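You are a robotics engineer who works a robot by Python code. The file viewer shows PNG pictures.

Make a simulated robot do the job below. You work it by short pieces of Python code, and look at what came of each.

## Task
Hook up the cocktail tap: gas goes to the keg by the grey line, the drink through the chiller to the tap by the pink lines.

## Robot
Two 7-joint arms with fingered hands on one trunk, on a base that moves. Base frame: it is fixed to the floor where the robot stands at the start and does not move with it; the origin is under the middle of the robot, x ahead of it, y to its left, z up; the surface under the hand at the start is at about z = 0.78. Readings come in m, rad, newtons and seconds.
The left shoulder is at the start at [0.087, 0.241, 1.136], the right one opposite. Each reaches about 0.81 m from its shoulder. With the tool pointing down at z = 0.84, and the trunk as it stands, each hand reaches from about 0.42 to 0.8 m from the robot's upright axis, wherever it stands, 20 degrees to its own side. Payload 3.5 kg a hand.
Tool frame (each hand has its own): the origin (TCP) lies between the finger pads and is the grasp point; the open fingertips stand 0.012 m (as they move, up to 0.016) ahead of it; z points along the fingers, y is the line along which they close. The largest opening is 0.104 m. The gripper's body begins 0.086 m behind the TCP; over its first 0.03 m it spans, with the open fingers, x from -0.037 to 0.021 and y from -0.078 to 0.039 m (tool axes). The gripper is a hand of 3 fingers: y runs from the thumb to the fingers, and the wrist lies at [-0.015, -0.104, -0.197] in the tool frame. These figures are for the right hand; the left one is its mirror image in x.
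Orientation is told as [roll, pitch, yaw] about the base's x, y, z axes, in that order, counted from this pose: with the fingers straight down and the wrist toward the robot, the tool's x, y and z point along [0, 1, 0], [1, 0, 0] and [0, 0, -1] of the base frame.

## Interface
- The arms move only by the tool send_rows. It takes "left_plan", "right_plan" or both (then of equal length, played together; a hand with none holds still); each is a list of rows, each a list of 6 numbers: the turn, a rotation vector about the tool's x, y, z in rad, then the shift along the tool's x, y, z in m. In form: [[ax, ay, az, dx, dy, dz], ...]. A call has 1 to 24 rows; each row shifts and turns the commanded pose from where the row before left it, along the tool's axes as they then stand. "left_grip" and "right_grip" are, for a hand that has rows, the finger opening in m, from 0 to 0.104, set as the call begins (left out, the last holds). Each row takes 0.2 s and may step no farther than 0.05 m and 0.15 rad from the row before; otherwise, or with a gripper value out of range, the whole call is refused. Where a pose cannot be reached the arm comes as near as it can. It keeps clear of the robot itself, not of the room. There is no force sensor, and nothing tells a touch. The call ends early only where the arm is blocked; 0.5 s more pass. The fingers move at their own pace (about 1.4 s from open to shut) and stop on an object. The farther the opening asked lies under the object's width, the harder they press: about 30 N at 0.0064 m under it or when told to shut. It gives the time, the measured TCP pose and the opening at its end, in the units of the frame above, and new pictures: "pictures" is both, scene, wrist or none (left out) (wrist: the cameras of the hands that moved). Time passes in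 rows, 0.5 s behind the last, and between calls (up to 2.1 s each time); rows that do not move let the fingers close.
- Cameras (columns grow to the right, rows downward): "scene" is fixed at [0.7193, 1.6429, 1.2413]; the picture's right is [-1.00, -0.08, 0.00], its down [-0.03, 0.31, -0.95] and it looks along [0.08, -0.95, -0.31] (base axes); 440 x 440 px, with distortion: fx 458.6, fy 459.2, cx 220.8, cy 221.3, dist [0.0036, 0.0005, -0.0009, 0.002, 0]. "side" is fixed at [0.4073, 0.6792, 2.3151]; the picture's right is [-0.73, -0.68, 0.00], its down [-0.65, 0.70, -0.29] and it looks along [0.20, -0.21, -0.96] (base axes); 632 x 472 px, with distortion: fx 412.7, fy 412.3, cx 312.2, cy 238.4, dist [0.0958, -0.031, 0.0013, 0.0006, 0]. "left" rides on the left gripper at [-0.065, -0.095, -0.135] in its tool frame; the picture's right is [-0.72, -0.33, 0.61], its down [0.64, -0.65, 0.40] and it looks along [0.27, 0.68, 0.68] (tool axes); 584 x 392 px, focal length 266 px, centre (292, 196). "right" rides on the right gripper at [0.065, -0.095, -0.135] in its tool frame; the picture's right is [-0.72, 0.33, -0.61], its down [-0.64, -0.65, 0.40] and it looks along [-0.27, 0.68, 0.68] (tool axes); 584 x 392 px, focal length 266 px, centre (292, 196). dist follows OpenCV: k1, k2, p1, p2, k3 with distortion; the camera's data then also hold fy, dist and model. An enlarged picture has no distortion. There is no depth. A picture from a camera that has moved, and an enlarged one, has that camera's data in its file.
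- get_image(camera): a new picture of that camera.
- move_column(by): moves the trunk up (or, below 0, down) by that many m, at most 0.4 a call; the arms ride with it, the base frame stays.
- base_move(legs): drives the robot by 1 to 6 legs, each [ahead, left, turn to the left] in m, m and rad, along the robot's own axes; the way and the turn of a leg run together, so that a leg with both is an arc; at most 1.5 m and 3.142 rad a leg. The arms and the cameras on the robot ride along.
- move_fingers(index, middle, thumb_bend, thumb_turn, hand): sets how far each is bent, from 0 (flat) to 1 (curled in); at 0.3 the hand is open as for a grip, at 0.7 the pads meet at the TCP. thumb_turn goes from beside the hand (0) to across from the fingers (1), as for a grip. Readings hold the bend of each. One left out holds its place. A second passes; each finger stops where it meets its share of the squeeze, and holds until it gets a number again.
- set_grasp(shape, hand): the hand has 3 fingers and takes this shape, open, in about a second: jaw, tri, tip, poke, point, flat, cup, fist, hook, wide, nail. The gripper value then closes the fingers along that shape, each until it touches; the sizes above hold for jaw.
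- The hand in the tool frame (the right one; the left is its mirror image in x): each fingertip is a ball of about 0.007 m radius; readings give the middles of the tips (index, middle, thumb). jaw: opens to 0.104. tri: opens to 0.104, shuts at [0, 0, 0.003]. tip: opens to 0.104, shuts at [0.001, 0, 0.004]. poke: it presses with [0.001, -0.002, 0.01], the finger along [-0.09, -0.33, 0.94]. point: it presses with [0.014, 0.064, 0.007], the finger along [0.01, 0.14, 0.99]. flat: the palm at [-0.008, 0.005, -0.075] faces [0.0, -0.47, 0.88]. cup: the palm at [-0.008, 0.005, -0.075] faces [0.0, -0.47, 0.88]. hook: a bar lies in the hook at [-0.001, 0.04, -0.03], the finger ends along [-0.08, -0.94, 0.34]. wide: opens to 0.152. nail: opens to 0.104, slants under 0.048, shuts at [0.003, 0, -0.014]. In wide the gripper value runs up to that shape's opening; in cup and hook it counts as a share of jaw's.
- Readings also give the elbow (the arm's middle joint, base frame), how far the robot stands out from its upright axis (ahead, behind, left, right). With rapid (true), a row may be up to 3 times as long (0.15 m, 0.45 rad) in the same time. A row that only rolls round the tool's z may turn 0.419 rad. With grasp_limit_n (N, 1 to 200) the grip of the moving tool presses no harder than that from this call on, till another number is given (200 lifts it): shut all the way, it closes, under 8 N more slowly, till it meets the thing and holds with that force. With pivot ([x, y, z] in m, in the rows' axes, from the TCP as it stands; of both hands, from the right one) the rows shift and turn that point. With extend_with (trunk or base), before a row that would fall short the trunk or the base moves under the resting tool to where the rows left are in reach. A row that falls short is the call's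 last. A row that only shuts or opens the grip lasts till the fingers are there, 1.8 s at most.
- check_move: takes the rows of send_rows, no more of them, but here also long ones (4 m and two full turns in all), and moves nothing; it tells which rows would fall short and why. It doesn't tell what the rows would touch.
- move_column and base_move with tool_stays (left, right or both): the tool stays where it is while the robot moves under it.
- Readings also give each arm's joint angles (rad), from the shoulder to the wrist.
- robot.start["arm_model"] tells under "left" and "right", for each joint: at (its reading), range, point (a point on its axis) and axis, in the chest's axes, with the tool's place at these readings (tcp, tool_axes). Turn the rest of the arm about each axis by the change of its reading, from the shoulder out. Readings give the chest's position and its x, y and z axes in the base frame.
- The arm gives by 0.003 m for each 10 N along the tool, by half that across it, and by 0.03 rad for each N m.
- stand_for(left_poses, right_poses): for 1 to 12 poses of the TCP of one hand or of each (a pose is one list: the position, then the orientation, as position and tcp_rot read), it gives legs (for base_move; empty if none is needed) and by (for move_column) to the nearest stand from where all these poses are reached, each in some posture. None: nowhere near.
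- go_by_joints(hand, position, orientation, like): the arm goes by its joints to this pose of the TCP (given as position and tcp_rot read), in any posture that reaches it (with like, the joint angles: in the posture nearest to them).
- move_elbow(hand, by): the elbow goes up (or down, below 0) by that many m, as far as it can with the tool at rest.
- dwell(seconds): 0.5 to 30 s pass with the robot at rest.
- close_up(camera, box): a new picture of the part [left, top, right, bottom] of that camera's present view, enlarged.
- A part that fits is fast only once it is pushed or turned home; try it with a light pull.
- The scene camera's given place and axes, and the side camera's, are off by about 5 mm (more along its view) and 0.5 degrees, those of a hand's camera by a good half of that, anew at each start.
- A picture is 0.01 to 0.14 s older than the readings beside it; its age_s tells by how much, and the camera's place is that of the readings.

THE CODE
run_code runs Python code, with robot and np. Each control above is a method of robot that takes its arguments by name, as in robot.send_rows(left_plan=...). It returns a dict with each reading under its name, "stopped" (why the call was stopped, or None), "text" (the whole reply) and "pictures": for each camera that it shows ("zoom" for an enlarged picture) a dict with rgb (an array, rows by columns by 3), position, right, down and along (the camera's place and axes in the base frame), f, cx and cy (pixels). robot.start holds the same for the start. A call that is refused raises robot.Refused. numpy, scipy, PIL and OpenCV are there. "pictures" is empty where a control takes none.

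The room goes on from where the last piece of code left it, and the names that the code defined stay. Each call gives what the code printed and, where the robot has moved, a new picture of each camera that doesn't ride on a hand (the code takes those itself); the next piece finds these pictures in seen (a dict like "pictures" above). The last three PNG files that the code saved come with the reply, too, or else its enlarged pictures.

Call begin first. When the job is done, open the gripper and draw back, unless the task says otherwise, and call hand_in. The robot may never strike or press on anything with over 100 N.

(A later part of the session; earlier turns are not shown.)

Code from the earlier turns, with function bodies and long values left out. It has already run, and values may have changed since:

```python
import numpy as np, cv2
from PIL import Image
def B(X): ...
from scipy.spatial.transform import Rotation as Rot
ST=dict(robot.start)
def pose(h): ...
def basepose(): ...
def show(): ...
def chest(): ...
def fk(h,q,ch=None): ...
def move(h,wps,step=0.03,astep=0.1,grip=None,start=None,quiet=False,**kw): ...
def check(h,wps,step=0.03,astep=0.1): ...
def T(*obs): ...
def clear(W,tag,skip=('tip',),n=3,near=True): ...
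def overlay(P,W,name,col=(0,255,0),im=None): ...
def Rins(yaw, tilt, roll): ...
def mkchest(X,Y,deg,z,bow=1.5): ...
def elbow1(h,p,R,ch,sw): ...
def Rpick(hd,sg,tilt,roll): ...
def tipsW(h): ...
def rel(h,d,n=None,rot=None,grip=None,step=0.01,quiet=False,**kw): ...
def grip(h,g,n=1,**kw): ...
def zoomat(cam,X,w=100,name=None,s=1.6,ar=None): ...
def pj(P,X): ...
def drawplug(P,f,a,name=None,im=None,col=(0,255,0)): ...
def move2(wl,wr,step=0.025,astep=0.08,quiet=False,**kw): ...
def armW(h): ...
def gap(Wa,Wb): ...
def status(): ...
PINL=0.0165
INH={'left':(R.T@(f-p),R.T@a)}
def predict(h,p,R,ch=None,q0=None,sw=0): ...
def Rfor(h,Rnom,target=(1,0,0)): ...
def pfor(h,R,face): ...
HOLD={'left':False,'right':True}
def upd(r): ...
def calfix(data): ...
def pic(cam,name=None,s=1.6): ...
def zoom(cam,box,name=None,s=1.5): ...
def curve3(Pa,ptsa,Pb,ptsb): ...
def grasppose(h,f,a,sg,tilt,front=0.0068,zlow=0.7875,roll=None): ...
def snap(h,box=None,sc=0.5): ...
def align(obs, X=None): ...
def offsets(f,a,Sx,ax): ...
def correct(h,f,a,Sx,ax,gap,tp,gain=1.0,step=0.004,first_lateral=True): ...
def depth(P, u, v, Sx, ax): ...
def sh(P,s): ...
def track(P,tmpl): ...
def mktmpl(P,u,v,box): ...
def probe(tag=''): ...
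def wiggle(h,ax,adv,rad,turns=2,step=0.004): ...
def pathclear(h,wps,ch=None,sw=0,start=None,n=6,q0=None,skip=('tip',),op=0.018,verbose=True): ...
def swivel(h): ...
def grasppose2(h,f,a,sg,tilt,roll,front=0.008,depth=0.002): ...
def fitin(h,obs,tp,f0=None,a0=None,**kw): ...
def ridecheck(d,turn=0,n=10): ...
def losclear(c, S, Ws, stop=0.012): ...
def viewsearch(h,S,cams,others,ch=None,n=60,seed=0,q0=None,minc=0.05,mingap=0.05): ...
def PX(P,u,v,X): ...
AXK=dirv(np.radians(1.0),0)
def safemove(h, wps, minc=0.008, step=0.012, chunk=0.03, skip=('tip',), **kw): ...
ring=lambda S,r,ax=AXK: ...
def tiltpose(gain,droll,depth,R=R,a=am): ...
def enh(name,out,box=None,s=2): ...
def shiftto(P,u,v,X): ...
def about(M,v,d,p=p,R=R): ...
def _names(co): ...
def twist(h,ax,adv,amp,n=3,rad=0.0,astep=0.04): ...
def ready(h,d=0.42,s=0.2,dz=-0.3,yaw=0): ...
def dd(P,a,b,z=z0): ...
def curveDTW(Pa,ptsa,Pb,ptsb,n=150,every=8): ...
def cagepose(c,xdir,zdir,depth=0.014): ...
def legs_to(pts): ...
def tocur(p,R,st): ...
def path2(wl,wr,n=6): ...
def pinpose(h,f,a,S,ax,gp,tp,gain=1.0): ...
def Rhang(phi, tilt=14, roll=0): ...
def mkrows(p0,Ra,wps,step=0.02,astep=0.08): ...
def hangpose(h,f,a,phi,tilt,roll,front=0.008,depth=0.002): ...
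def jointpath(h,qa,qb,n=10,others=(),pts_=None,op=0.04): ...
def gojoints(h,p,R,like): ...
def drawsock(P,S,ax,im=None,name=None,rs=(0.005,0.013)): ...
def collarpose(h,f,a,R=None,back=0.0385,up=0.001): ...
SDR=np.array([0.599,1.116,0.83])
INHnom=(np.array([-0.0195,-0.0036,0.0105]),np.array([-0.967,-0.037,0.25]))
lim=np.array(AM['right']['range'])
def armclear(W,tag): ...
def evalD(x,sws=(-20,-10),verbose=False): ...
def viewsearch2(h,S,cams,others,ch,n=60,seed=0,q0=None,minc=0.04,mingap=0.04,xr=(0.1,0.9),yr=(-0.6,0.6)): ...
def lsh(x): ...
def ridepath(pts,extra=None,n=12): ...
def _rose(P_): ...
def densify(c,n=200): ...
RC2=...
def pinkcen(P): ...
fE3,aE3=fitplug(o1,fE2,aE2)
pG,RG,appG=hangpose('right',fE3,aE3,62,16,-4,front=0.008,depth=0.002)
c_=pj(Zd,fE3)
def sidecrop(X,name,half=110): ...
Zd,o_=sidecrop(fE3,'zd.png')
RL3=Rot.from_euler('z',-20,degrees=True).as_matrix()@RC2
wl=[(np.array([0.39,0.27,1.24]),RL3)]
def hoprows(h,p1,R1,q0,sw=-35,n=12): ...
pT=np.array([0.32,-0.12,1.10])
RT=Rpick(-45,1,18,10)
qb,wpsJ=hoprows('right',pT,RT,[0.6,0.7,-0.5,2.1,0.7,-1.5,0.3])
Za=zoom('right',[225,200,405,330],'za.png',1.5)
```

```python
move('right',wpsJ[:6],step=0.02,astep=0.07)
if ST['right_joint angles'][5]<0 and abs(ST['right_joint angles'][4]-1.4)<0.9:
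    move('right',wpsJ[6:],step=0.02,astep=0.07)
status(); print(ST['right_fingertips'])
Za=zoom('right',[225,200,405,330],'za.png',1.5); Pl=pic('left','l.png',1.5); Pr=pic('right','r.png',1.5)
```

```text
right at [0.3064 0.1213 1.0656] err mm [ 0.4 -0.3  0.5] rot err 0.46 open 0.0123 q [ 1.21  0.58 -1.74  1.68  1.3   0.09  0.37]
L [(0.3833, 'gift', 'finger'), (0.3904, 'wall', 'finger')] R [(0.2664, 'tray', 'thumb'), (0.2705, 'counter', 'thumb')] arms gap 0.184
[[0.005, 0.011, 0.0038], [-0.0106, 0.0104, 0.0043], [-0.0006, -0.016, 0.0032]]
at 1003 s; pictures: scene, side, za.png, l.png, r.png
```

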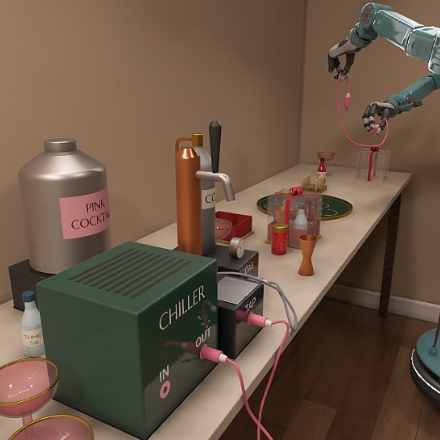

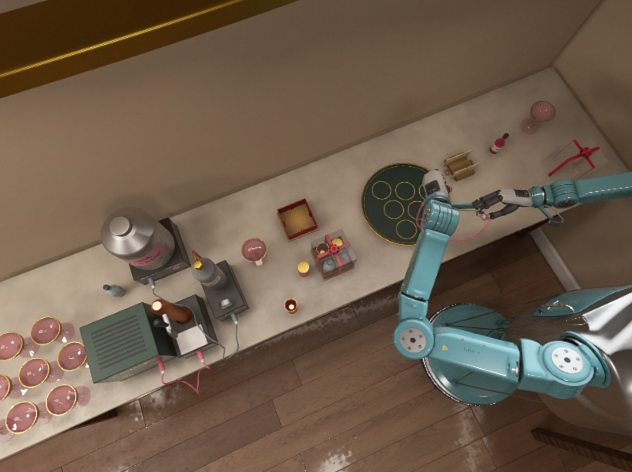

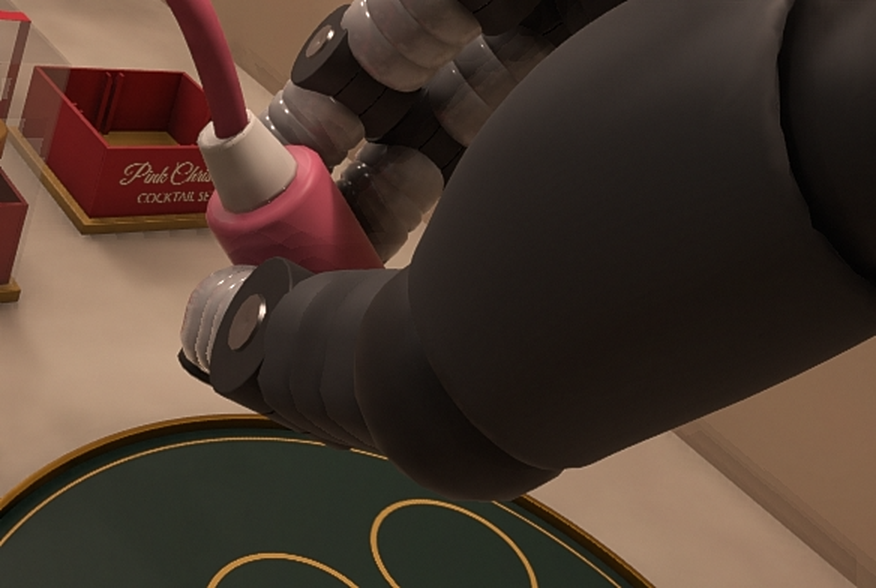

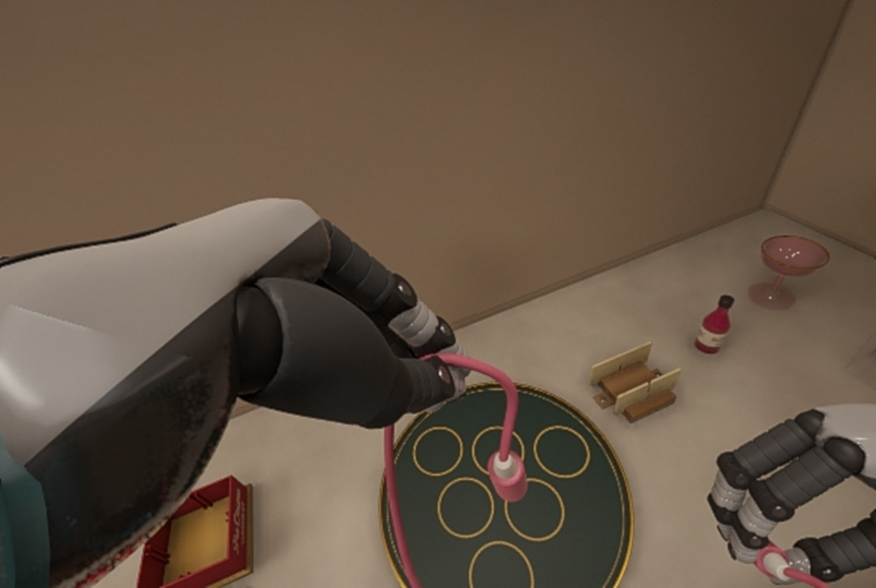

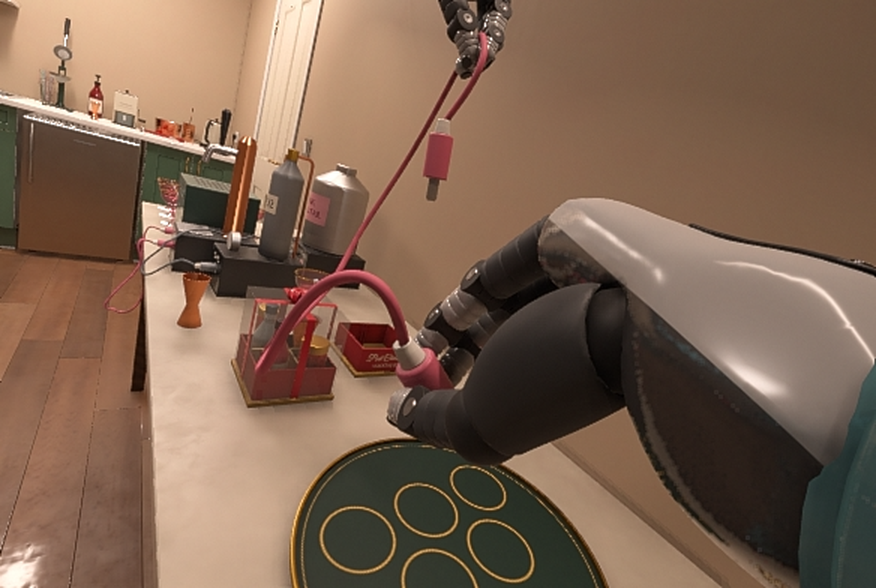

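```python
t=check('right',wpsJ[6:])
if 'every row' in t:
    move('right',wpsJ[6:],step=0.02,astep=0.07)
status(); print(ST['right_fingertips'])
Za=zoom('right',[225,200,405,330],'za.png',1.5); Pl=pic('left','l.png',1.5)
pR,RR_=pose('right'); Zs2=zoomat('scene',pR,74,'zs.png',1.5)
```

```text
every row is in reach
right fingertips at the last pose, as now bent (base frame): [[0.249, -0.234, 1.095], [0.254, -0.249, 1.099], [0.226, -0.248, 1.101]]
right at [ 0.32   -0.1209  1.102 ] err mm [-0.   0.9 -2. ] rot err 0.4 open 0.0122 q [ 1.81  0.82 -1.98  2.05  1.05 -0.99  0.54]
L [(0.3832, 'gift', 'finger'), (0.3903, 'wall', 'finger')] R [(0.2093, 'wallR', 'elbow'), (0.3043, 'giftR', 'thumb')] arms gap 0.327
[[0.0047, 0.0108, 0.0043], [-0.0106, 0.0104, 0.0043], [-0.0006, -0.016, 0.0032]]
at 1008 s; pictures: scene, side, za.png, l.png, zs.png
```

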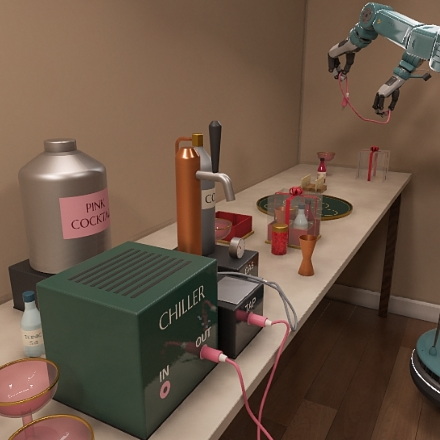

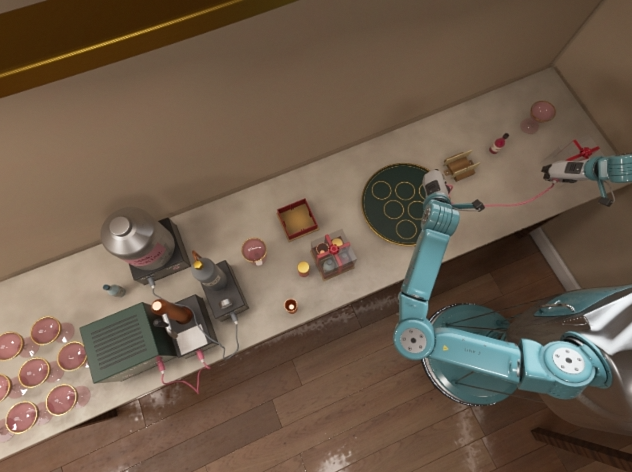

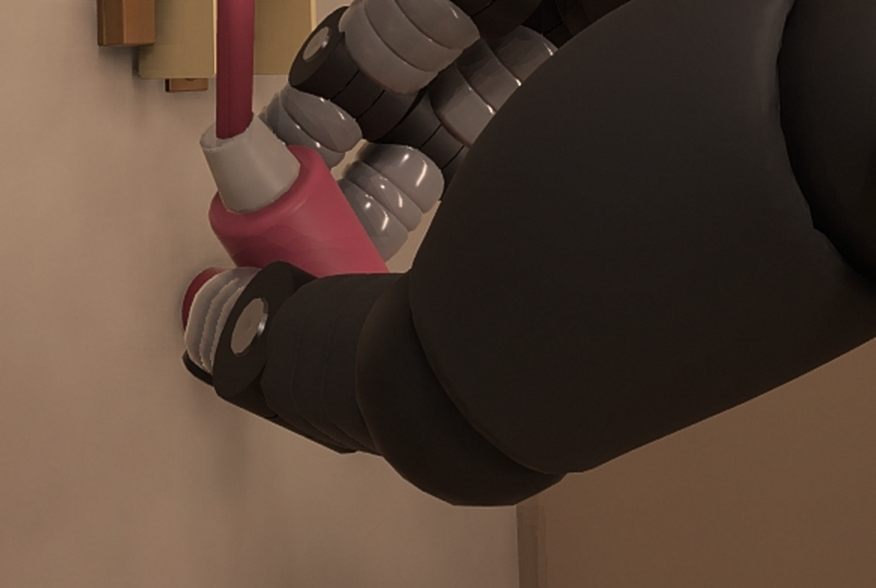

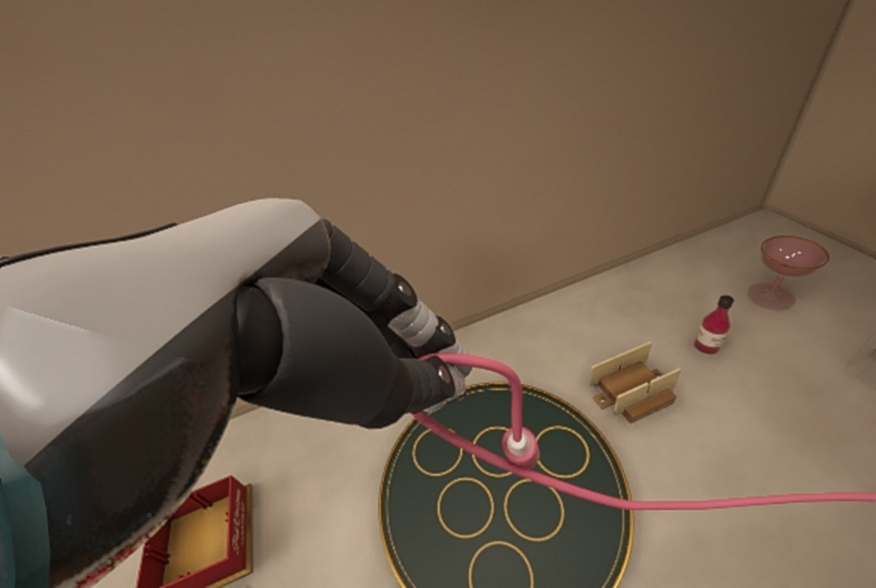

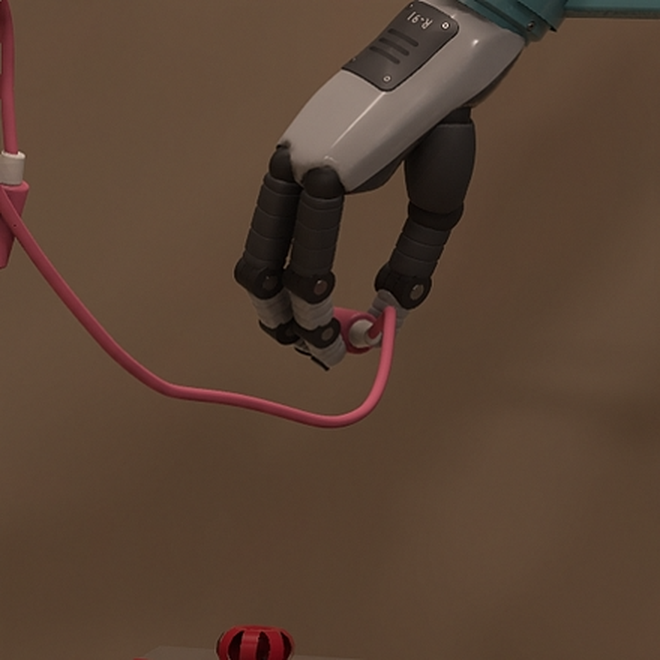

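```python
RT2=Rpick(20,1,18,15); wr=[(np.array([0.40,0.03,1.12]),RT2)]
pathclear('right',wr,sw=0); t=check('right',wr); print(gap(predict('right',*wr[0],None,None,0)[2],armW('left')[0]))
move('right',wr,step=0.025,astep=0.1); status(); print(swivel('right'))
pR,RR_=pose('right'); Za=zoom('right',[225,200,405,330],'za.png',1.5); Zs2=zoomat('scene',pR,74,'zs.png',1.5); Zc=zoomat('left',pR,110,'zc.png',1.5)
```

```text
[0.4  0.03 1.12] (0.222, 'wallR', 'elbow') ikerr 0.0 q [ 1.56  0.33 -1.58  1.27  1.74 -1.1  -1.16]
every row is in reach
right fingertips at the last pose, as now bent (base frame): [[0.373, -0.127, 1.111], [0.388, -0.128, 1.116], [0.376, -0.153, 1.121]]
0.17871913981813228
right at [0.3986 0.0305 1.1187] err mm [ 1.4 -0.5  1.3] rot err 0.37 open 0.0121 q [ 1.64  0.33 -1.73  1.27  1.86 -1.   -1.19]
L [(0.3845, 'gift', 'finger'), (0.3907, 'wall', 'finger')] R [(0.2975, 'jig', 'finger'), (0.3113, 'tray', 'finger')] arms gap 0.179
(np.float64(0.0017639624010695942), 8)
at 1011 s; pictures: scene, side, za.png, zs.png, zc.png
```

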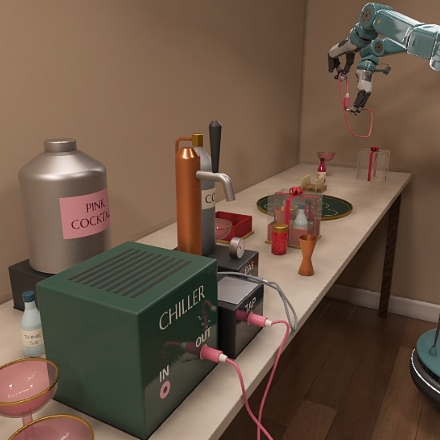

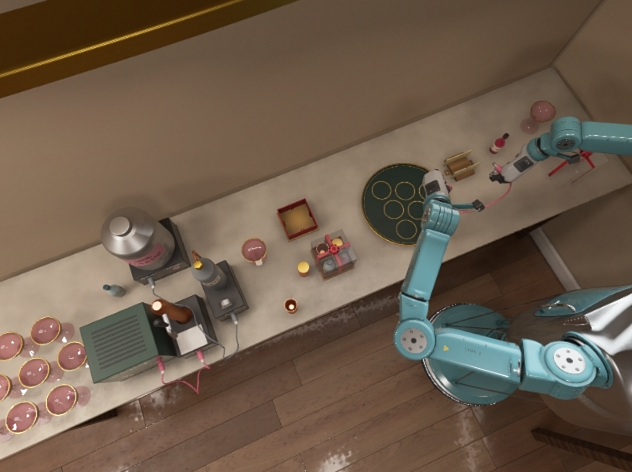

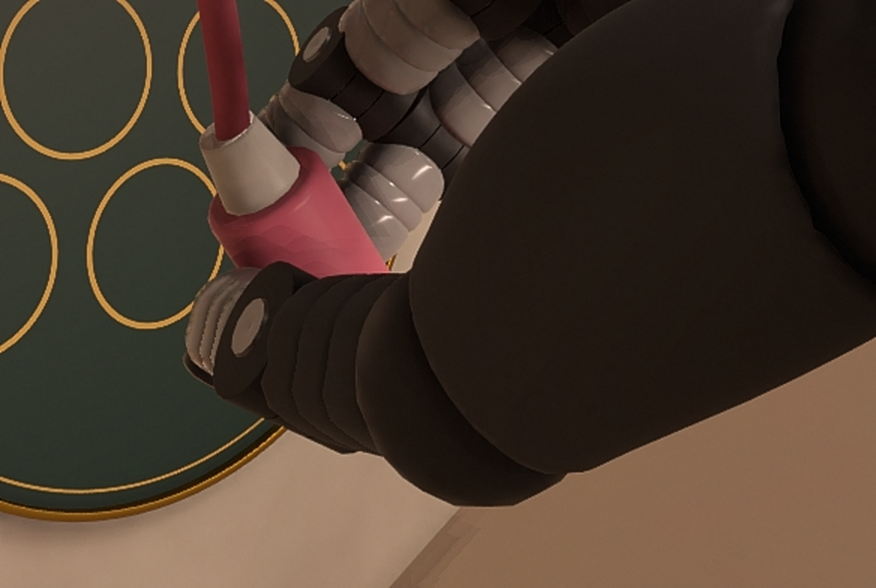

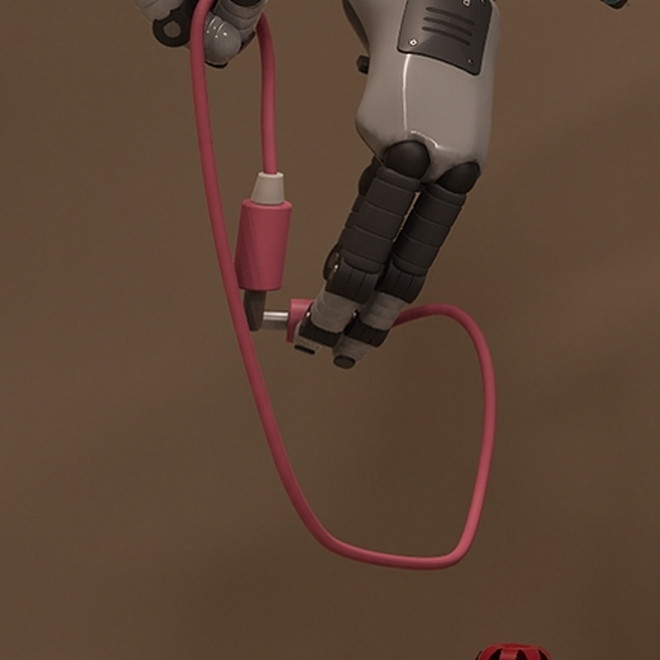

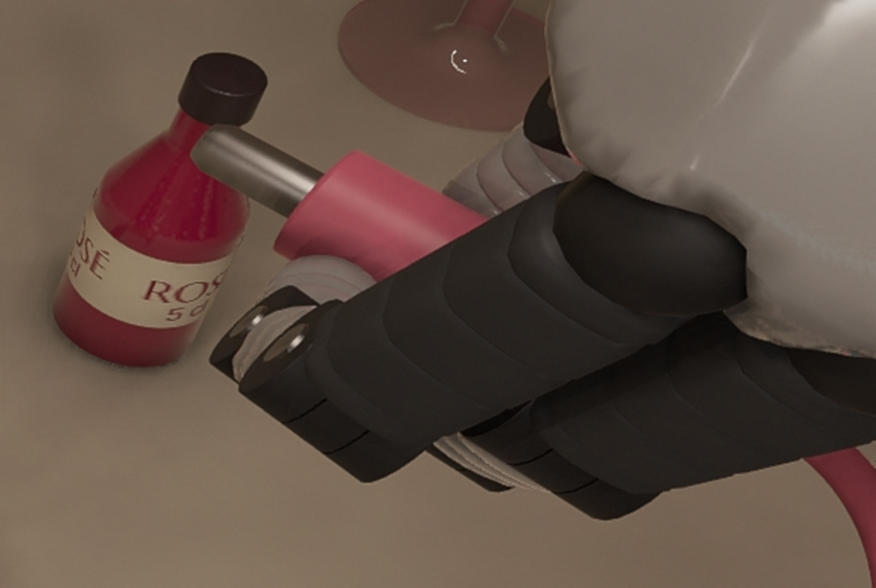

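```python
obs=[(Za,-0.040,227,132),(Za,'b',322,160),(Za,'b',355,215),(Za,'b',386,268),(Za,'b',214,232),(Za,'b',235,265),(Za,'rc',209,212),(Za,'rc',298,147),
(Zc,'p',230,126),(Zc,'p',322,173),(Zc,'p',203,172),(Zc,'p',287,217),(Zc,'b',362,153),(Zc,'b',484,215),(Zc,'b',277,251),(Zc,'fc',355,151),(Zc,'fc',274,246),(Zc,'fc',308,193),(Zc,PINL-0.001,204,143),
(Zs2,'p',266,310),(Zs2,'p',289,311),(Zs2,'p',266,329),(Zs2,'p',288,330),(Zs2,'b',293,299),(Zs2,'b',311,300),(Zs2,'b',289,341),(Zs2,'fc',289,320)]
f,a=fitin('right',obs,(pR,RR_),f0=pR+RR_@INHnom[0],a0=RR_@INHnom[1],free=(Zs2,))
print('tilt',np.degrees(np.arcsin(INH['right'][1][2])))
drawplug(Za,f,a,'za2.png'); overlay(Zc,tipsW('right'),'zc2.png',im=drawplug(Zc,f,a))
def evalD2(x,sws=(-20,-5),verbose=False):
    X,Y,deg,z,roll=x; R_=Rfor('right',Rins(90,18,roll),AXK); p0_=pfor('right',R_,SDR-AXK*0.007); ch=mkchest(X,Y,deg,z)
    if elbow1('right',p0_,R_,ch,-15) is None: return -1
    q=[0,0.5,-0.12,0.7,1.1,-0.45,-1.4]; m=9
    for p_ in (p0_,p0_-AXK*0.02):
        for sw in sws:
            q,err,W,tag=predict('right',p_,R_,ch,q,sw)
            if err>0.002: return -1
            c=clear(W,tag,skip=('tip','finger','thumb'),n=3); mg=np.minimum(q-lim[:,0],lim[:,1]-q).min()
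            if verbose: print(p_.round(3),sw,c,q.round(2))
            m=min(m,c[0][0]-max(0,0.6-q[3])*0.05-max(0,0.3-mg)*0.05-max(0,0.33-abs(q[5]))*0.05)
    return m
def ev(x): return evalD2(x)-max(0,np.linalg.norm(lsh(x)-np.array([0.51,1.44,1.30]))-0.65)*0.5
rng=np.random.default_rng(1); x=np.array([0.06,1.215,45,1.525,25.]); best=ev(x); print(best); sg_=np.array([0.01,0.025,4,0.015,1.5])
for i in range(250):
    y=x+rng.normal(size=5)*sg_*rng.choice([0.3,1]); y[0]=min(y[0],0.06); v=ev(y)
    if v>best: best=v;x=y
print(best,x.round(3)); evalD2(x,sws=(-25,-10,5),verbose=True); xD=x
```

```text
face [0.4183 0.0311 1.1202] axis [0.9697 0.2442 0.0086] heading 14.1 elev 0.5 rms mm 0.21 shift [[-3.8802 25.71    0.9004]]
in hand (array([-0.0177, -0.0064,  0.0061]), array([-0.9383, -0.1041,  0.3298]))
right along [-23.3769  -8.9791 -15.977 ] above axis [-6.3072 -1.2782 -2.5573] radial [15.9297 15.9684 11.7071]
tilt 19.254081698810854
0.0088
0.019946999270787483 [ 0.059  1.164 46.096  1.528 29.81 ]
[0.573 1.119 0.828] -25 [(0.0246, 'tower', 'fore'), (0.0253, 'co2', 'fore'), (0.0267, 'keg', 'flange')] [ 0.25  0.45 -0.64  0.71  0.68 -0.52 -0.98]
[0.573 1.119 0.828] -10 [(0.0267, 'keg', 'flange'), (0.0269, 'co2', 'fore'), (0.0295, 'valve', 'fore')] [ 0.32  0.52 -0.92  0.71  0.8  -0.45 -0.83]
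[0.573 1.119 0.828] 5 [(0.0267, 'keg', 'flange'), (0.0298, 'co2', 'fore'), (0.0323, 'kegbase', 'palm')] [ 0.41  0.56 -1.21  0.71  0.9  -0.38 -0.68]
[0.553 1.119 0.828] -25 [(0.0187, 'tower', 'fore'), (0.0205, 'co2', 'fore'), (0.0225, 'valve', 'fore')] [ 0.19  0.47 -0.64  0.83  0.58 -0.54 -0.85]
[0.553 1.119 0.828] -10 [(0.0215, 'co2', 'fore'), (0.0224, 'tower', 'wrist'), (0.0238, 'valve', 'fore')] [ 0.27  0.54 -0.92  0.83  0.66 -0.48 -0.67]
[0.553 1.119 0.828] 5 [(0.0218, 'tower', 'wrist'), (0.0244, 'co2', 'fore'), (0.0277, 'valve', 'fore')] [ 0.37  0.59 -1.22  0.83  0.72 -0.41 -0.47]
at 1011 s; pictures: za2.png, zc2.png
```

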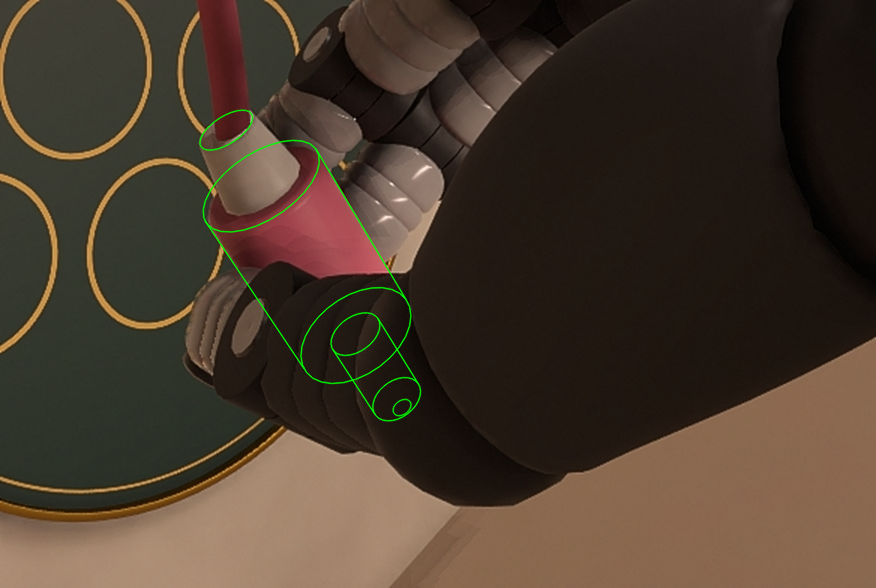

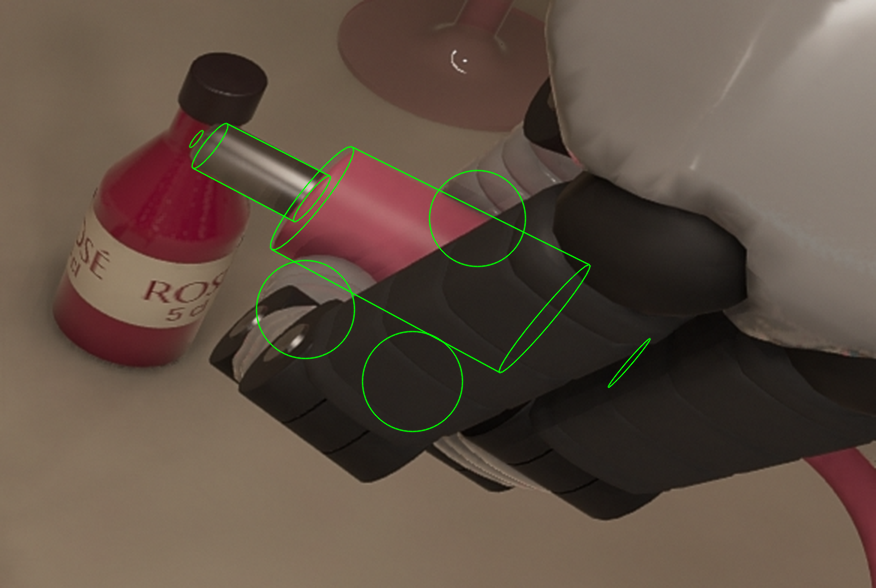

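```python
STD=(0.059,1.17,46,1.528); chD=mkchest(*STD); RD=Rfor('right',Rins(90,18,29.5),AXK); pD=pfor('right',RD,SDR-AXK*0.007); print(evalD2(np.array(STD+(29.5,))))
qD,err,WD,tagD=predict('right',pD,RD,chD,[0.25,0.5,-0.7,0.8,0.8,-0.5,-0.9],-12)
cams=[(x,y,z) for x in (0.49,0.52) for y in (1.38,1.45) for z in (1.26,1.32)]
res=viewsearch2('left',SDR-AXK*0.01,cams,[WD],chD,n=400,q0=[1.15,-0.15,-1.45,0.9,1.1,-1.1,1.3],xr=(0.45,0.95),yr=(-0.5,0.3))
seen_=set()
for o in res:
    k=tuple(o[1])
    if k in seen_: continue
    seen_.add(k); print(round(o[0],2),o[1],o[2].round(3),o[4].round(2),o[5],round(o[6],3),np.round(o[7],2),'x',o[3][:,0].round(2),'z',o[3][:,2].round(2),'los',np.round(losclear(o[1],SDR-AXK*0.004,[WD]),3))
resD=res
r=upd(robot.move_column(by=1.528-chest()[0][2])); show(); status()
def linemodel():
    a_,b_=pose('left')[0],pose('right')[0]; d=np.linalg.norm(a_-b_); sag=np.sqrt(max(0.51**2-d*d,0))/2*0.95
    t=np.linspace(0,1,25)[:,None]; Q=a_+(b_-a_)*t; Q[:,2]-=sag*(4*t*(1-t))[:,0]**0.7
    return np.r_[np.c_[Q,np.full(25,0.02)],[[a_[0],a_[1],a_[2]-0.14,0.04]]]
route=[(-0.3,0.55,46),(-0.3,1.17,46)]; ridepath(route,extra=linemodel())
```

```text
0.0201
{'reach': 2711, 'hand': 0, 'ik': 67, 'arm': 0, 'lim': 83}
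0.16 [0.49 1.38 1.32] [0.467 1.386 1.144] [ 1.15 -0.17 -1.47  0.9   1.15 -1.2   1.41] (0.1496, 'chiller', 'finger') 0.228 [0.74 0.15] x [-0.88  0.4  -0.24] z [-0.07 -0.62 -0.78] los [0.005 0.017]
0.26 [0.49 1.45 1.32] [0.473 1.422 1.146] [ 1.15 -0.09 -1.43  0.82  1.32 -1.11  1.39] (0.1496, 'chiller', 'finger') 0.261 [0.61 0.25] x [-0.93  0.2  -0.31] z [ 0.06 -0.75 -0.66] los [0.007 0.015]
0.3 [0.49 1.38 1.26] [0.474 1.388 1.083] [ 1.06 -0.25 -1.53  0.67  1.13 -1.01  1.34] (0.0895, 'chiller', 'finger') 0.21 [0.83 0.23] x [-0.89  0.38 -0.27] z [-0.02 -0.61 -0.79] los [0.004 0.017]
0.46 [0.49 1.45 1.26] [0.444 1.405 1.095] [ 1.08 -0.15 -1.48  0.74  1.32 -1.17  1.65] (0.0962, 'chiller', 'finger') 0.236 [0.73 0.26] x [-0.99 -0.05 -0.11] z [ 0.1  -0.76 -0.64] los [0.007 0.015]
0.58 [0.52 1.45 1.32] [0.463 1.412 1.156] [ 1.2  -0.23 -1.42  0.67  1.32 -1.36  1.7 ] (0.1605, 'chiller', 'finger') 0.256 [0.7  0.27] x [-1.   -0.07 -0.03] z [ 0.07 -0.73 -0.68] los [0.012 0.012]
0.68 [0.52 1.38 1.32] [0.474 1.335 1.155] [ 1.16 -0.27 -1.49  0.82  1.3  -1.27  1.91] (0.1561, 'chiller', 'finger') 0.187 [0.52 0.16] x [-0.99 -0.08 -0.09] z [ 0.12 -0.75 -0.65] los [0.01  0.014]
t 1013.9 base [-0.1418  0.0641  0.9233] chest [-0.1421  0.0637  1.53  ] travel [-0.623, 0.131]
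left [0.3887 0.2724 1.4064] rpy [-31.6  -3.9  -1.1] open 0.0 elbow [0.0613 0.5177 1.4236] q [ 0.98  0.82 -0.61  1.77  1.19 -1.22  0.79]
right [0.3999 0.0304 1.285 ] rpy [-18.2  15.4 110.1] open 0.0115 elbow [ 0.1705 -0.2176  1.4503] q [ 1.25  0.24 -1.1   1.2   1.35 -1.38 -1.21]
L [(0.391, 'wall', 'finger'), (0.5147, 'gift', 'elbow')] R [(0.3629, 'wallR', 'elbow'), (0.4022, 'wall', 'wrist')] arms gap 0.179
[-0.3   0.55 46.  ] {'left': (0.3427, 'handle2', 'finger'), 'right': (0.3285, 'handle2', 'tip'), 'extra': (0.2132, 'gift', 'line')}
[-0.3   1.17 46.  ] {'left': (0.4569, 'handle2', 'finger'), 'right': (0.2441, 'handle2', 'tip'), 'extra': (0.2251, 'handle', 'line')}
at 1014 s; pictures: scene, side
```

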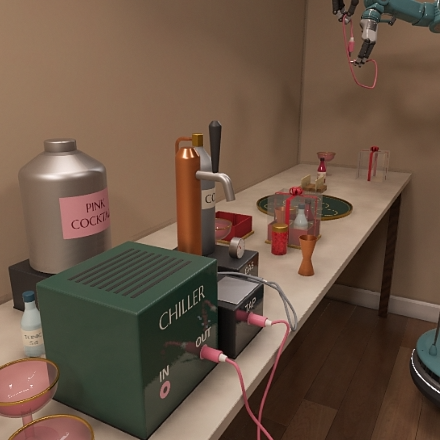

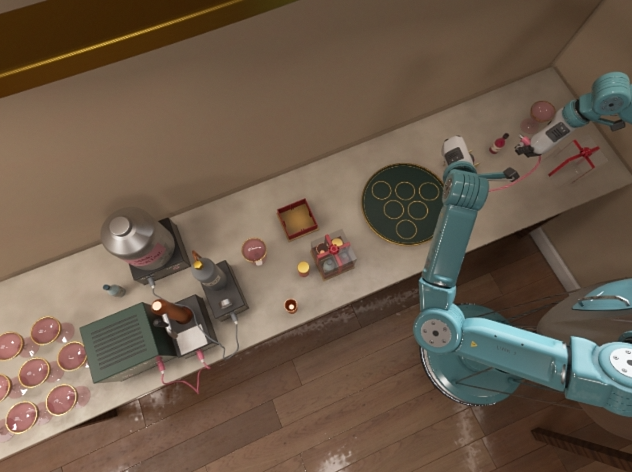

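```python
VD=[o for o in resD if tuple(o[1])==(0.49,1.45,1.32)][0]
r=upd(robot.base_move(legs=legs_to(route))); print(r['stopped']); show(); status()
Za=zoom('right',[225,200,405,330],'za.png',1.5)
b_=basepose(); stn=(STD[0],STD[1],STD[2],chest()[0][2])
pr_,Rr2=tocur(np.array([0.55,1.135,1.36]),RD,stn); pl_,Rl2=tocur(np.array([0.47,1.46,1.36]),VD[3],stn)
print(pr_,pl_); path2([(pl_,Rl2)],[(pr_,Rr2)],n=4); check('left',[(pl_,Rl2)]); check('right',[(pr_,Rr2)])
```

```text
None
t 1029.6 base [-0.3027  1.1624 45.4994] chest [-0.2987  1.1606  1.5294] travel [-0.623, 0.131]
left [-0.0706  1.6829  1.4083] rpy [-31.6  -4.   43.6] open 0.0 elbow [-0.4728  1.6283  1.4257] q [ 0.98  0.82 -0.61  1.77  1.19 -1.22  0.79]
right [0.1078 1.5189 1.2869] rpy [-18.2  14.9 154.8] open 0.0113 elbow [0.1214 1.1799 1.4482] q [ 1.25  0.24 -1.1   1.19  1.36 -1.38 -1.22]
L [(0.6203, 'glasses', 'finger'), (0.6255, 'chiller', 'finger')] R [(0.2949, 'handle2', 'elbow'), (0.34, 'handle', 'elbow')] arms gap 0.179
[0.188  1.1231 1.36  ] [0.1108 1.4488 1.36  ]
0.25 sep 0.271 gap 0.181 err 0.0 0.0 [(0.565, 'chiller', 'finger')] [(0.2718, 'handle2', 'elbow')]
0.5 sep 0.283 gap 0.191 err 0.0 0.0 [(0.5083, 'chiller', 'finger')] [(0.2816, 'handle2', 'elbow')]
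0.75 sep 0.305 gap 0.211 err 0.0 0.0 [(0.4569, 'chiller', 'finger')] [(0.2525, 'handle2', 'thumb')]
1.0 sep 0.335 gap 0.241 err 0.0 0.0 [(0.4122, 'chiller', 'finger')] [(0.2243, 'handle2', 'finger')]
every row is in reach
left fingertips at the last pose, as now bent (base frame): [[0.705, 1.271, 1.356], [0.689, 1.28, 1.355], [0.697, 1.275, 1.359]]
every row is in reach
right fingertips at the last pose, as now bent (base frame): [[0.633, 0.955, 1.35], [0.648, 0.953, 1.354], [0.63, 0.932, 1.366]]
at 1031 s; pictures: scene, side, za.png
```

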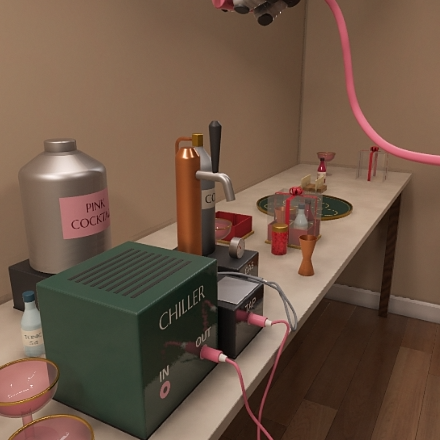

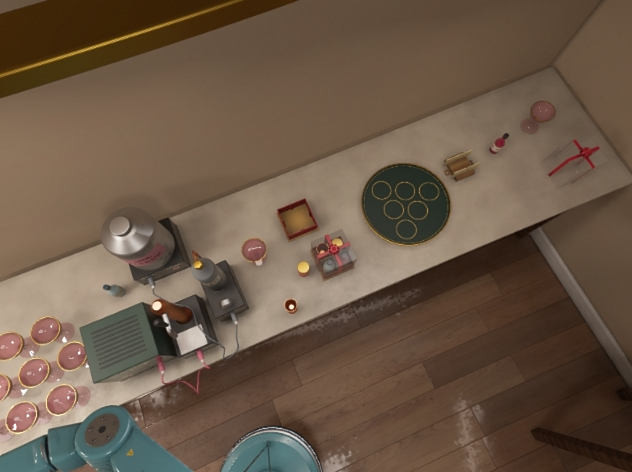

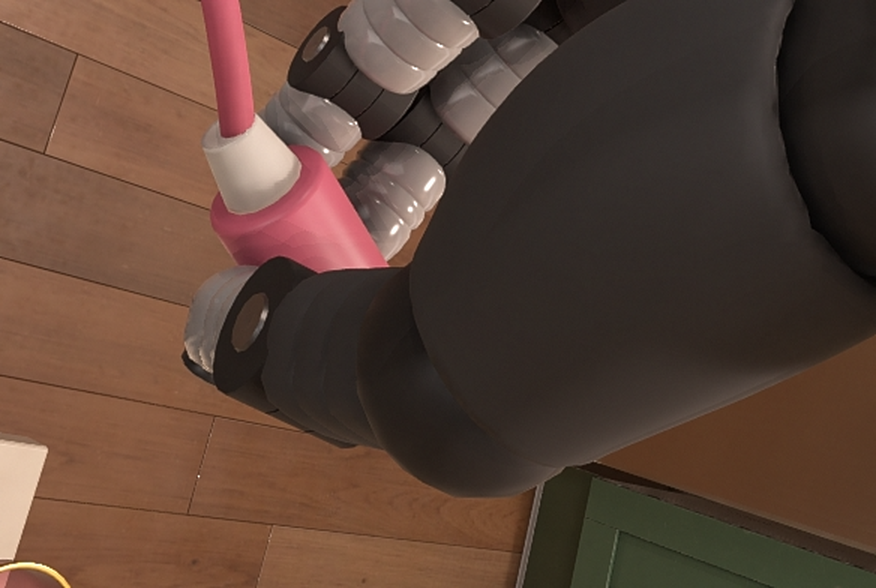

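```python
move2([(pl_,Rl2)],[(pr_,Rr2)],step=0.025); status(); print(swivel('right'),swivel('left'))
ridepath([(STD[0],STD[1],45.5)],extra=linemodel())
Pr=pic('right','r.png',1.5); Pl=pic('left','l.png',1.5)
```

```text
t 1036.7 base [-0.3027  1.1629 45.5567] chest [-0.2976  1.1612  1.5325] travel [-0.623, 0.131]
left [0.1117 1.4483 1.3604] rpy [-25.7  42.9  59.3] open 0.0 elbow [-0.2191  1.5285  1.4779] q [ 1.34 -0.06 -0.97  0.97  1.21 -1.61  1.42]
right [0.189  1.1234 1.3593] rpy [-15.7  29.6  97.7] open 0.0113 elbow [0.1472 0.8491 1.5174] q [ 1.07  1.42 -0.85  2.3   1.46 -1.63 -0.22]
L [(0.4121, 'chiller', 'finger'), (0.4195, 'handle2', 'finger')] R [(0.2231, 'handle2', 'finger'), (0.2766, 'handle', 'finger')] arms gap 0.24
(np.float64(0.0019677330663313915), -10) (np.float64(0.0031560867321368128), -36)
[ 0.059  1.17  45.5  ] {'left': (0.3192, 'wall', 'cam'), 'right': (0.1642, 'handle2', 'tip'), 'extra': (0.0497, 'handle2', 'line')}
at 1038 s; pictures: scene, side, r.png, l.png
```

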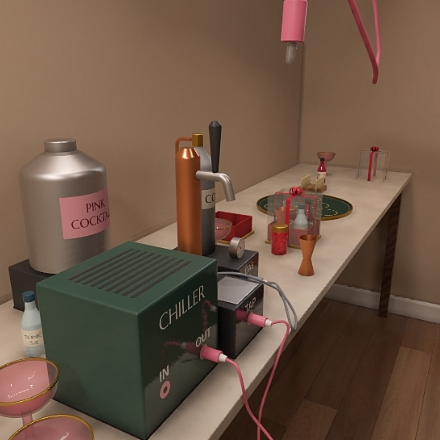

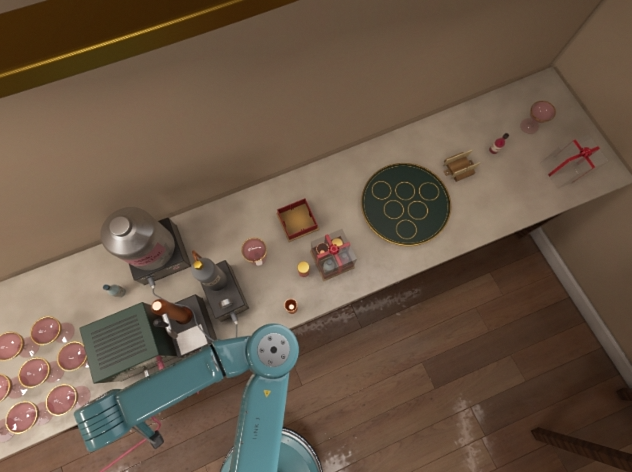

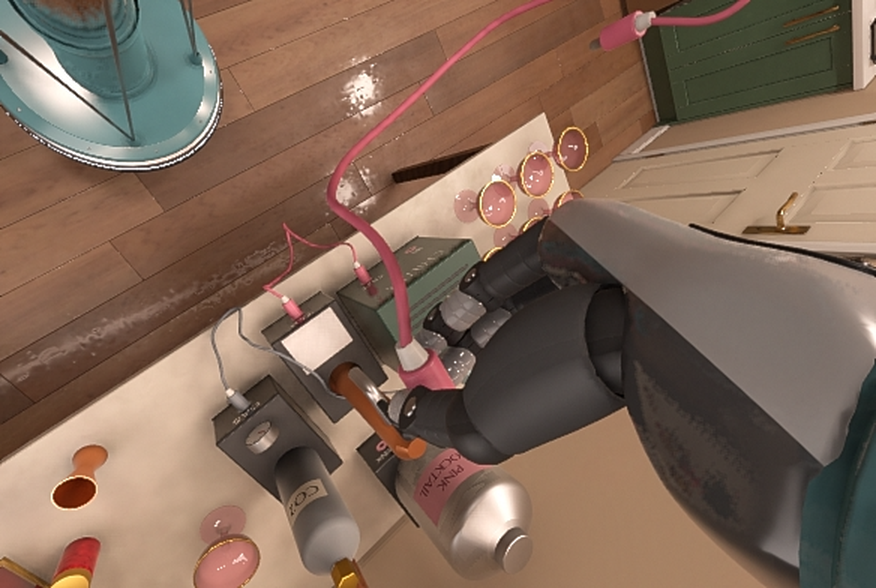

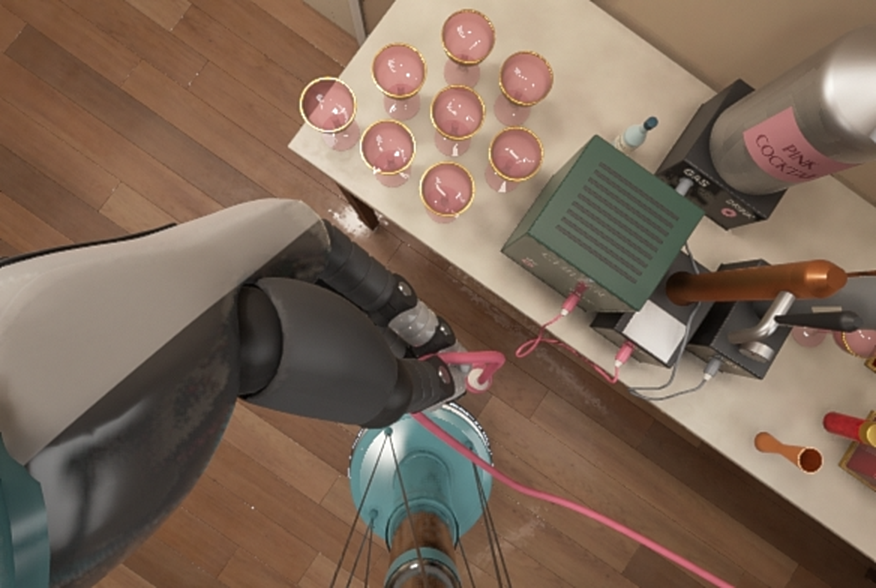

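```python
r=upd(robot.base_move(legs=legs_to([(STD[0],STD[1],np.degrees(basepose()[2]))]))); print(r['stopped']); show(); status()
def evalnow(roll,sws=(-25,-10,5),verbose=False):
    R_=Rfor('right',Rins(90,18,roll),AXK); p0_=pfor('right',R_,SDR-AXK*0.007); m=9; q=[0.25,0.5,-0.7,0.8,0.8,-0.5,-0.9]
    for p_ in (p0_,p0_-AXK*0.02,p0_-AXK*0.02+[0,0,0.08],p0_-AXK*0.02+[0,0,0.16],p0_-AXK*0.02+[0,0,0.24]):
        for sw in sws:
            q,err,W,tag=predict('right',p_,R_,None,q,sw); c=clear(W,tag,skip=('tip',) if p_ is not p0_ else ('tip','finger','thumb'),n=2); m=min(m,c[0][0]-err*10)
            if verbose: print(p_.round(3),sw,c,q.round(2),round(err,4))
    return m
print([(r_,round(evalnow(r_),4)) for r_ in (25,27,29,31,33)]); evalnow(29,sws=(-12,),verbose=True)
Pr=pic('right','r.png',1.5); Pl=pic('left','l.png',1.5)
```

```text
None
t 1041.6 base [ 0.0659  1.1689 45.7859] chest [0.0662 1.1671 1.5315] travel [-0.626, 0.128]
left [0.4771 1.4556 1.3603] rpy [-25.8  42.9  59.2] open 0.0 elbow [0.1423 1.5335 1.4766] q [ 1.34 -0.06 -0.97  0.97  1.21 -1.61  1.42]
right [0.5529 1.1299 1.3591] rpy [-16.1  29.4  97.3] open 0.0113 elbow [0.509  0.8581 1.5173] q [ 1.07  1.43 -0.85  2.3   1.45 -1.62 -0.22]
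L [(0.3161, 'wall', 'cam'), (0.3668, 'chiller', 'finger')] R [(0.2274, 'kegtop', 'finger'), (0.2352, 'tower', 'finger')] arms gap 0.241
[(25, np.float64(0.0064)), (27, np.float64(0.0128)), (29, np.float64(0.0194)), (31, np.float64(0.0142)), (33, np.float64(0.0091))]
[0.573 1.119 0.828] -12 [(0.0254, 'co2', 'fore'), (0.0263, 'tower', 'fore')] [ 0.28  0.45 -0.75  0.65  0.78 -0.46 -0.99] 0.0
[0.553 1.119 0.828] -12 [(0.0202, 'co2', 'fore'), (0.023, 'tower', 'wrist')] [ 0.26  0.51 -0.9   0.78  0.69 -0.45 -0.73] 0.0
[0.553 1.119 0.908] -12 [(0.0223, 'tower', 'wrist'), (0.0334, 'chiller', 'finger')] [ 0.12  0.74 -0.78  1.34  0.55 -0.75 -0.51] 0.0
[0.553 1.119 0.988] -12 [(0.0324, 'tower', 'cam'), (0.0389, 'keg', 'finger')] [ 0.03  0.9  -0.65  1.69  0.58 -0.97 -0.44] 0.0
[0.553 1.119 1.068] -12 [(0.0389, 'keg', 'finger'), (0.0665, 'tower', 'palm')] [-0.02  1.02 -0.5   1.96  0.67 -1.15 -0.4 ] 0.0
at 1043 s; pictures: scene, side, r.png, l.png
```

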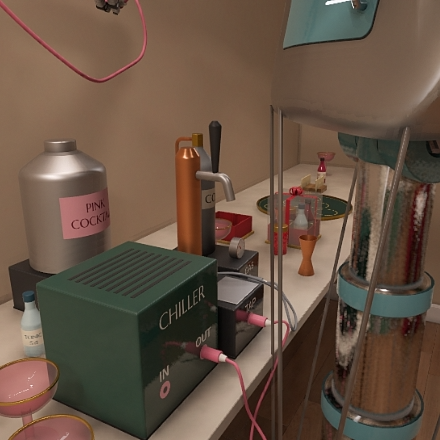

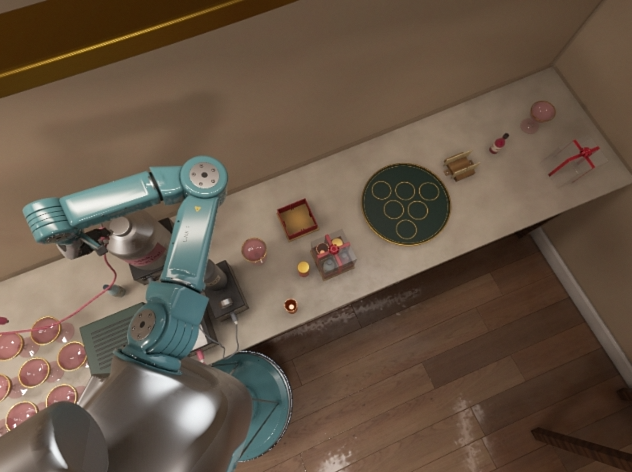

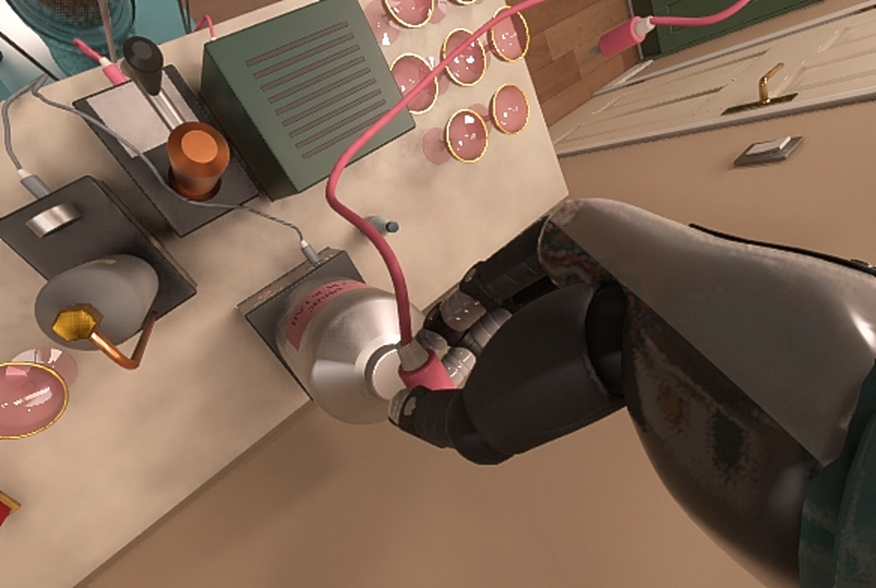

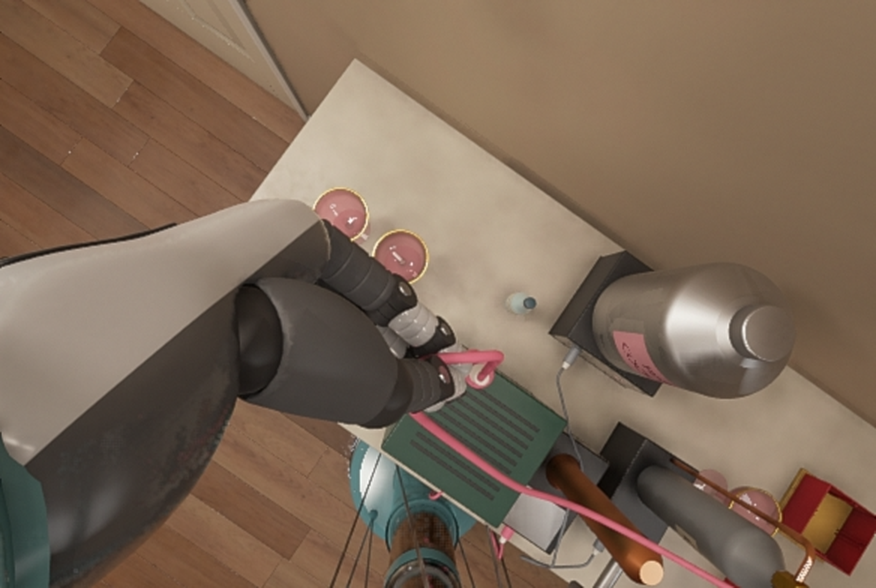

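```python
print(pj(Pr,np.array([0.413,1.132,1.13])),pj(Pr,np.array([0.485,0.988,1.115])),pj(Pl,np.array([0.413,1.132,1.13])))
print('tower top',T((Pr,199,150),(Pl,652,571)))
RD=Rfor('right',Rins(90,18,29),AXK); pD=pfor('right',RD,SDR-AXK*0.007); pDa=pD-AXK*0.022; print(pD,pDa)
wl=[(np.array([0.473,1.45,1.27]),VD[3])]; wr=[(np.array([pDa[0]-0.004,pDa[1]+0.003,1.10]),RD)]
path2(wl,wr,n=4); t1=check('left',wl); t2=check('right',wr)
move2(wl,wr,step=0.02); status(); print(swivel('right'))
Pr=pic('right','r.png',1.5); Pl=pic('left','l.png',1.5)
```

```text
[200.3476 148.9354] [ 80.8946 328.8913] [652.9349 571.927 ]
tower top (array([0.4128, 1.131 , 1.1273]), array([0.1, 0.1]))
[0.5727 1.1193 0.8277] [0.5507 1.1189 0.8277]
0.25 sep 0.338 gap 0.238 err 0.0 0.0 [(0.3169, 'wall', 'cam')] [(0.1687, 'kegtop', 'finger')]
0.5 sep 0.346 gap 0.242 err 0.0 0.0 [(0.3177, 'wall', 'cam')] [(0.1163, 'kegtop', 'finger')]
0.75 sep 0.359 gap 0.252 err 0.0 0.0 [(0.2995, 'chiller', 'finger')] [(0.0817, 'kegtop', 'finger')]
1.0 sep 0.377 gap 0.268 err 0.0 0.0 [(0.2771, 'chiller', 'finger')] [(0.0472, 'keg', 'finger')]
every row is in reach
left fingertips at the last pose, as now bent (base frame): [[1.034, 1.123, 1.266], [1.019, 1.131, 1.264], [1.027, 1.126, 1.268]]
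every row is in reach
right fingertips at the last pose, as now bent (base frame): [[0.959, 0.804, 1.091], [0.975, 0.801, 1.095], [0.957, 0.781, 1.106]]
t 1047.6 base [ 0.066   1.1688 45.6713] chest [0.0681 1.1678 1.5363] travel [-0.626, 0.128]
left [0.4742 1.4493 1.268 ] rpy [-25.6  42.7  59.7] open 0.0 elbow [0.1293 1.535  1.4432] q [ 1.22 -0.01 -1.14  1.    1.23 -1.41  1.42]
right [0.5481 1.1191 1.1006] rpy [-15.8  29.2  97.9] open 0.0113 elbow [0.4993 0.8667 1.4431] q [ 0.55  1.28 -1.2   2.06  0.77 -1.01 -0.11]
L [(0.275, 'chiller', 'finger'), (0.319, 'wall', 'cam')] R [(0.0464, 'keg', 'finger'), (0.0709, 'tower', 'palm')] arms gap 0.269
(np.float64(0.002410358167380855), 8)
at 1048 s; pictures: scene, side, r.png, l.png
```

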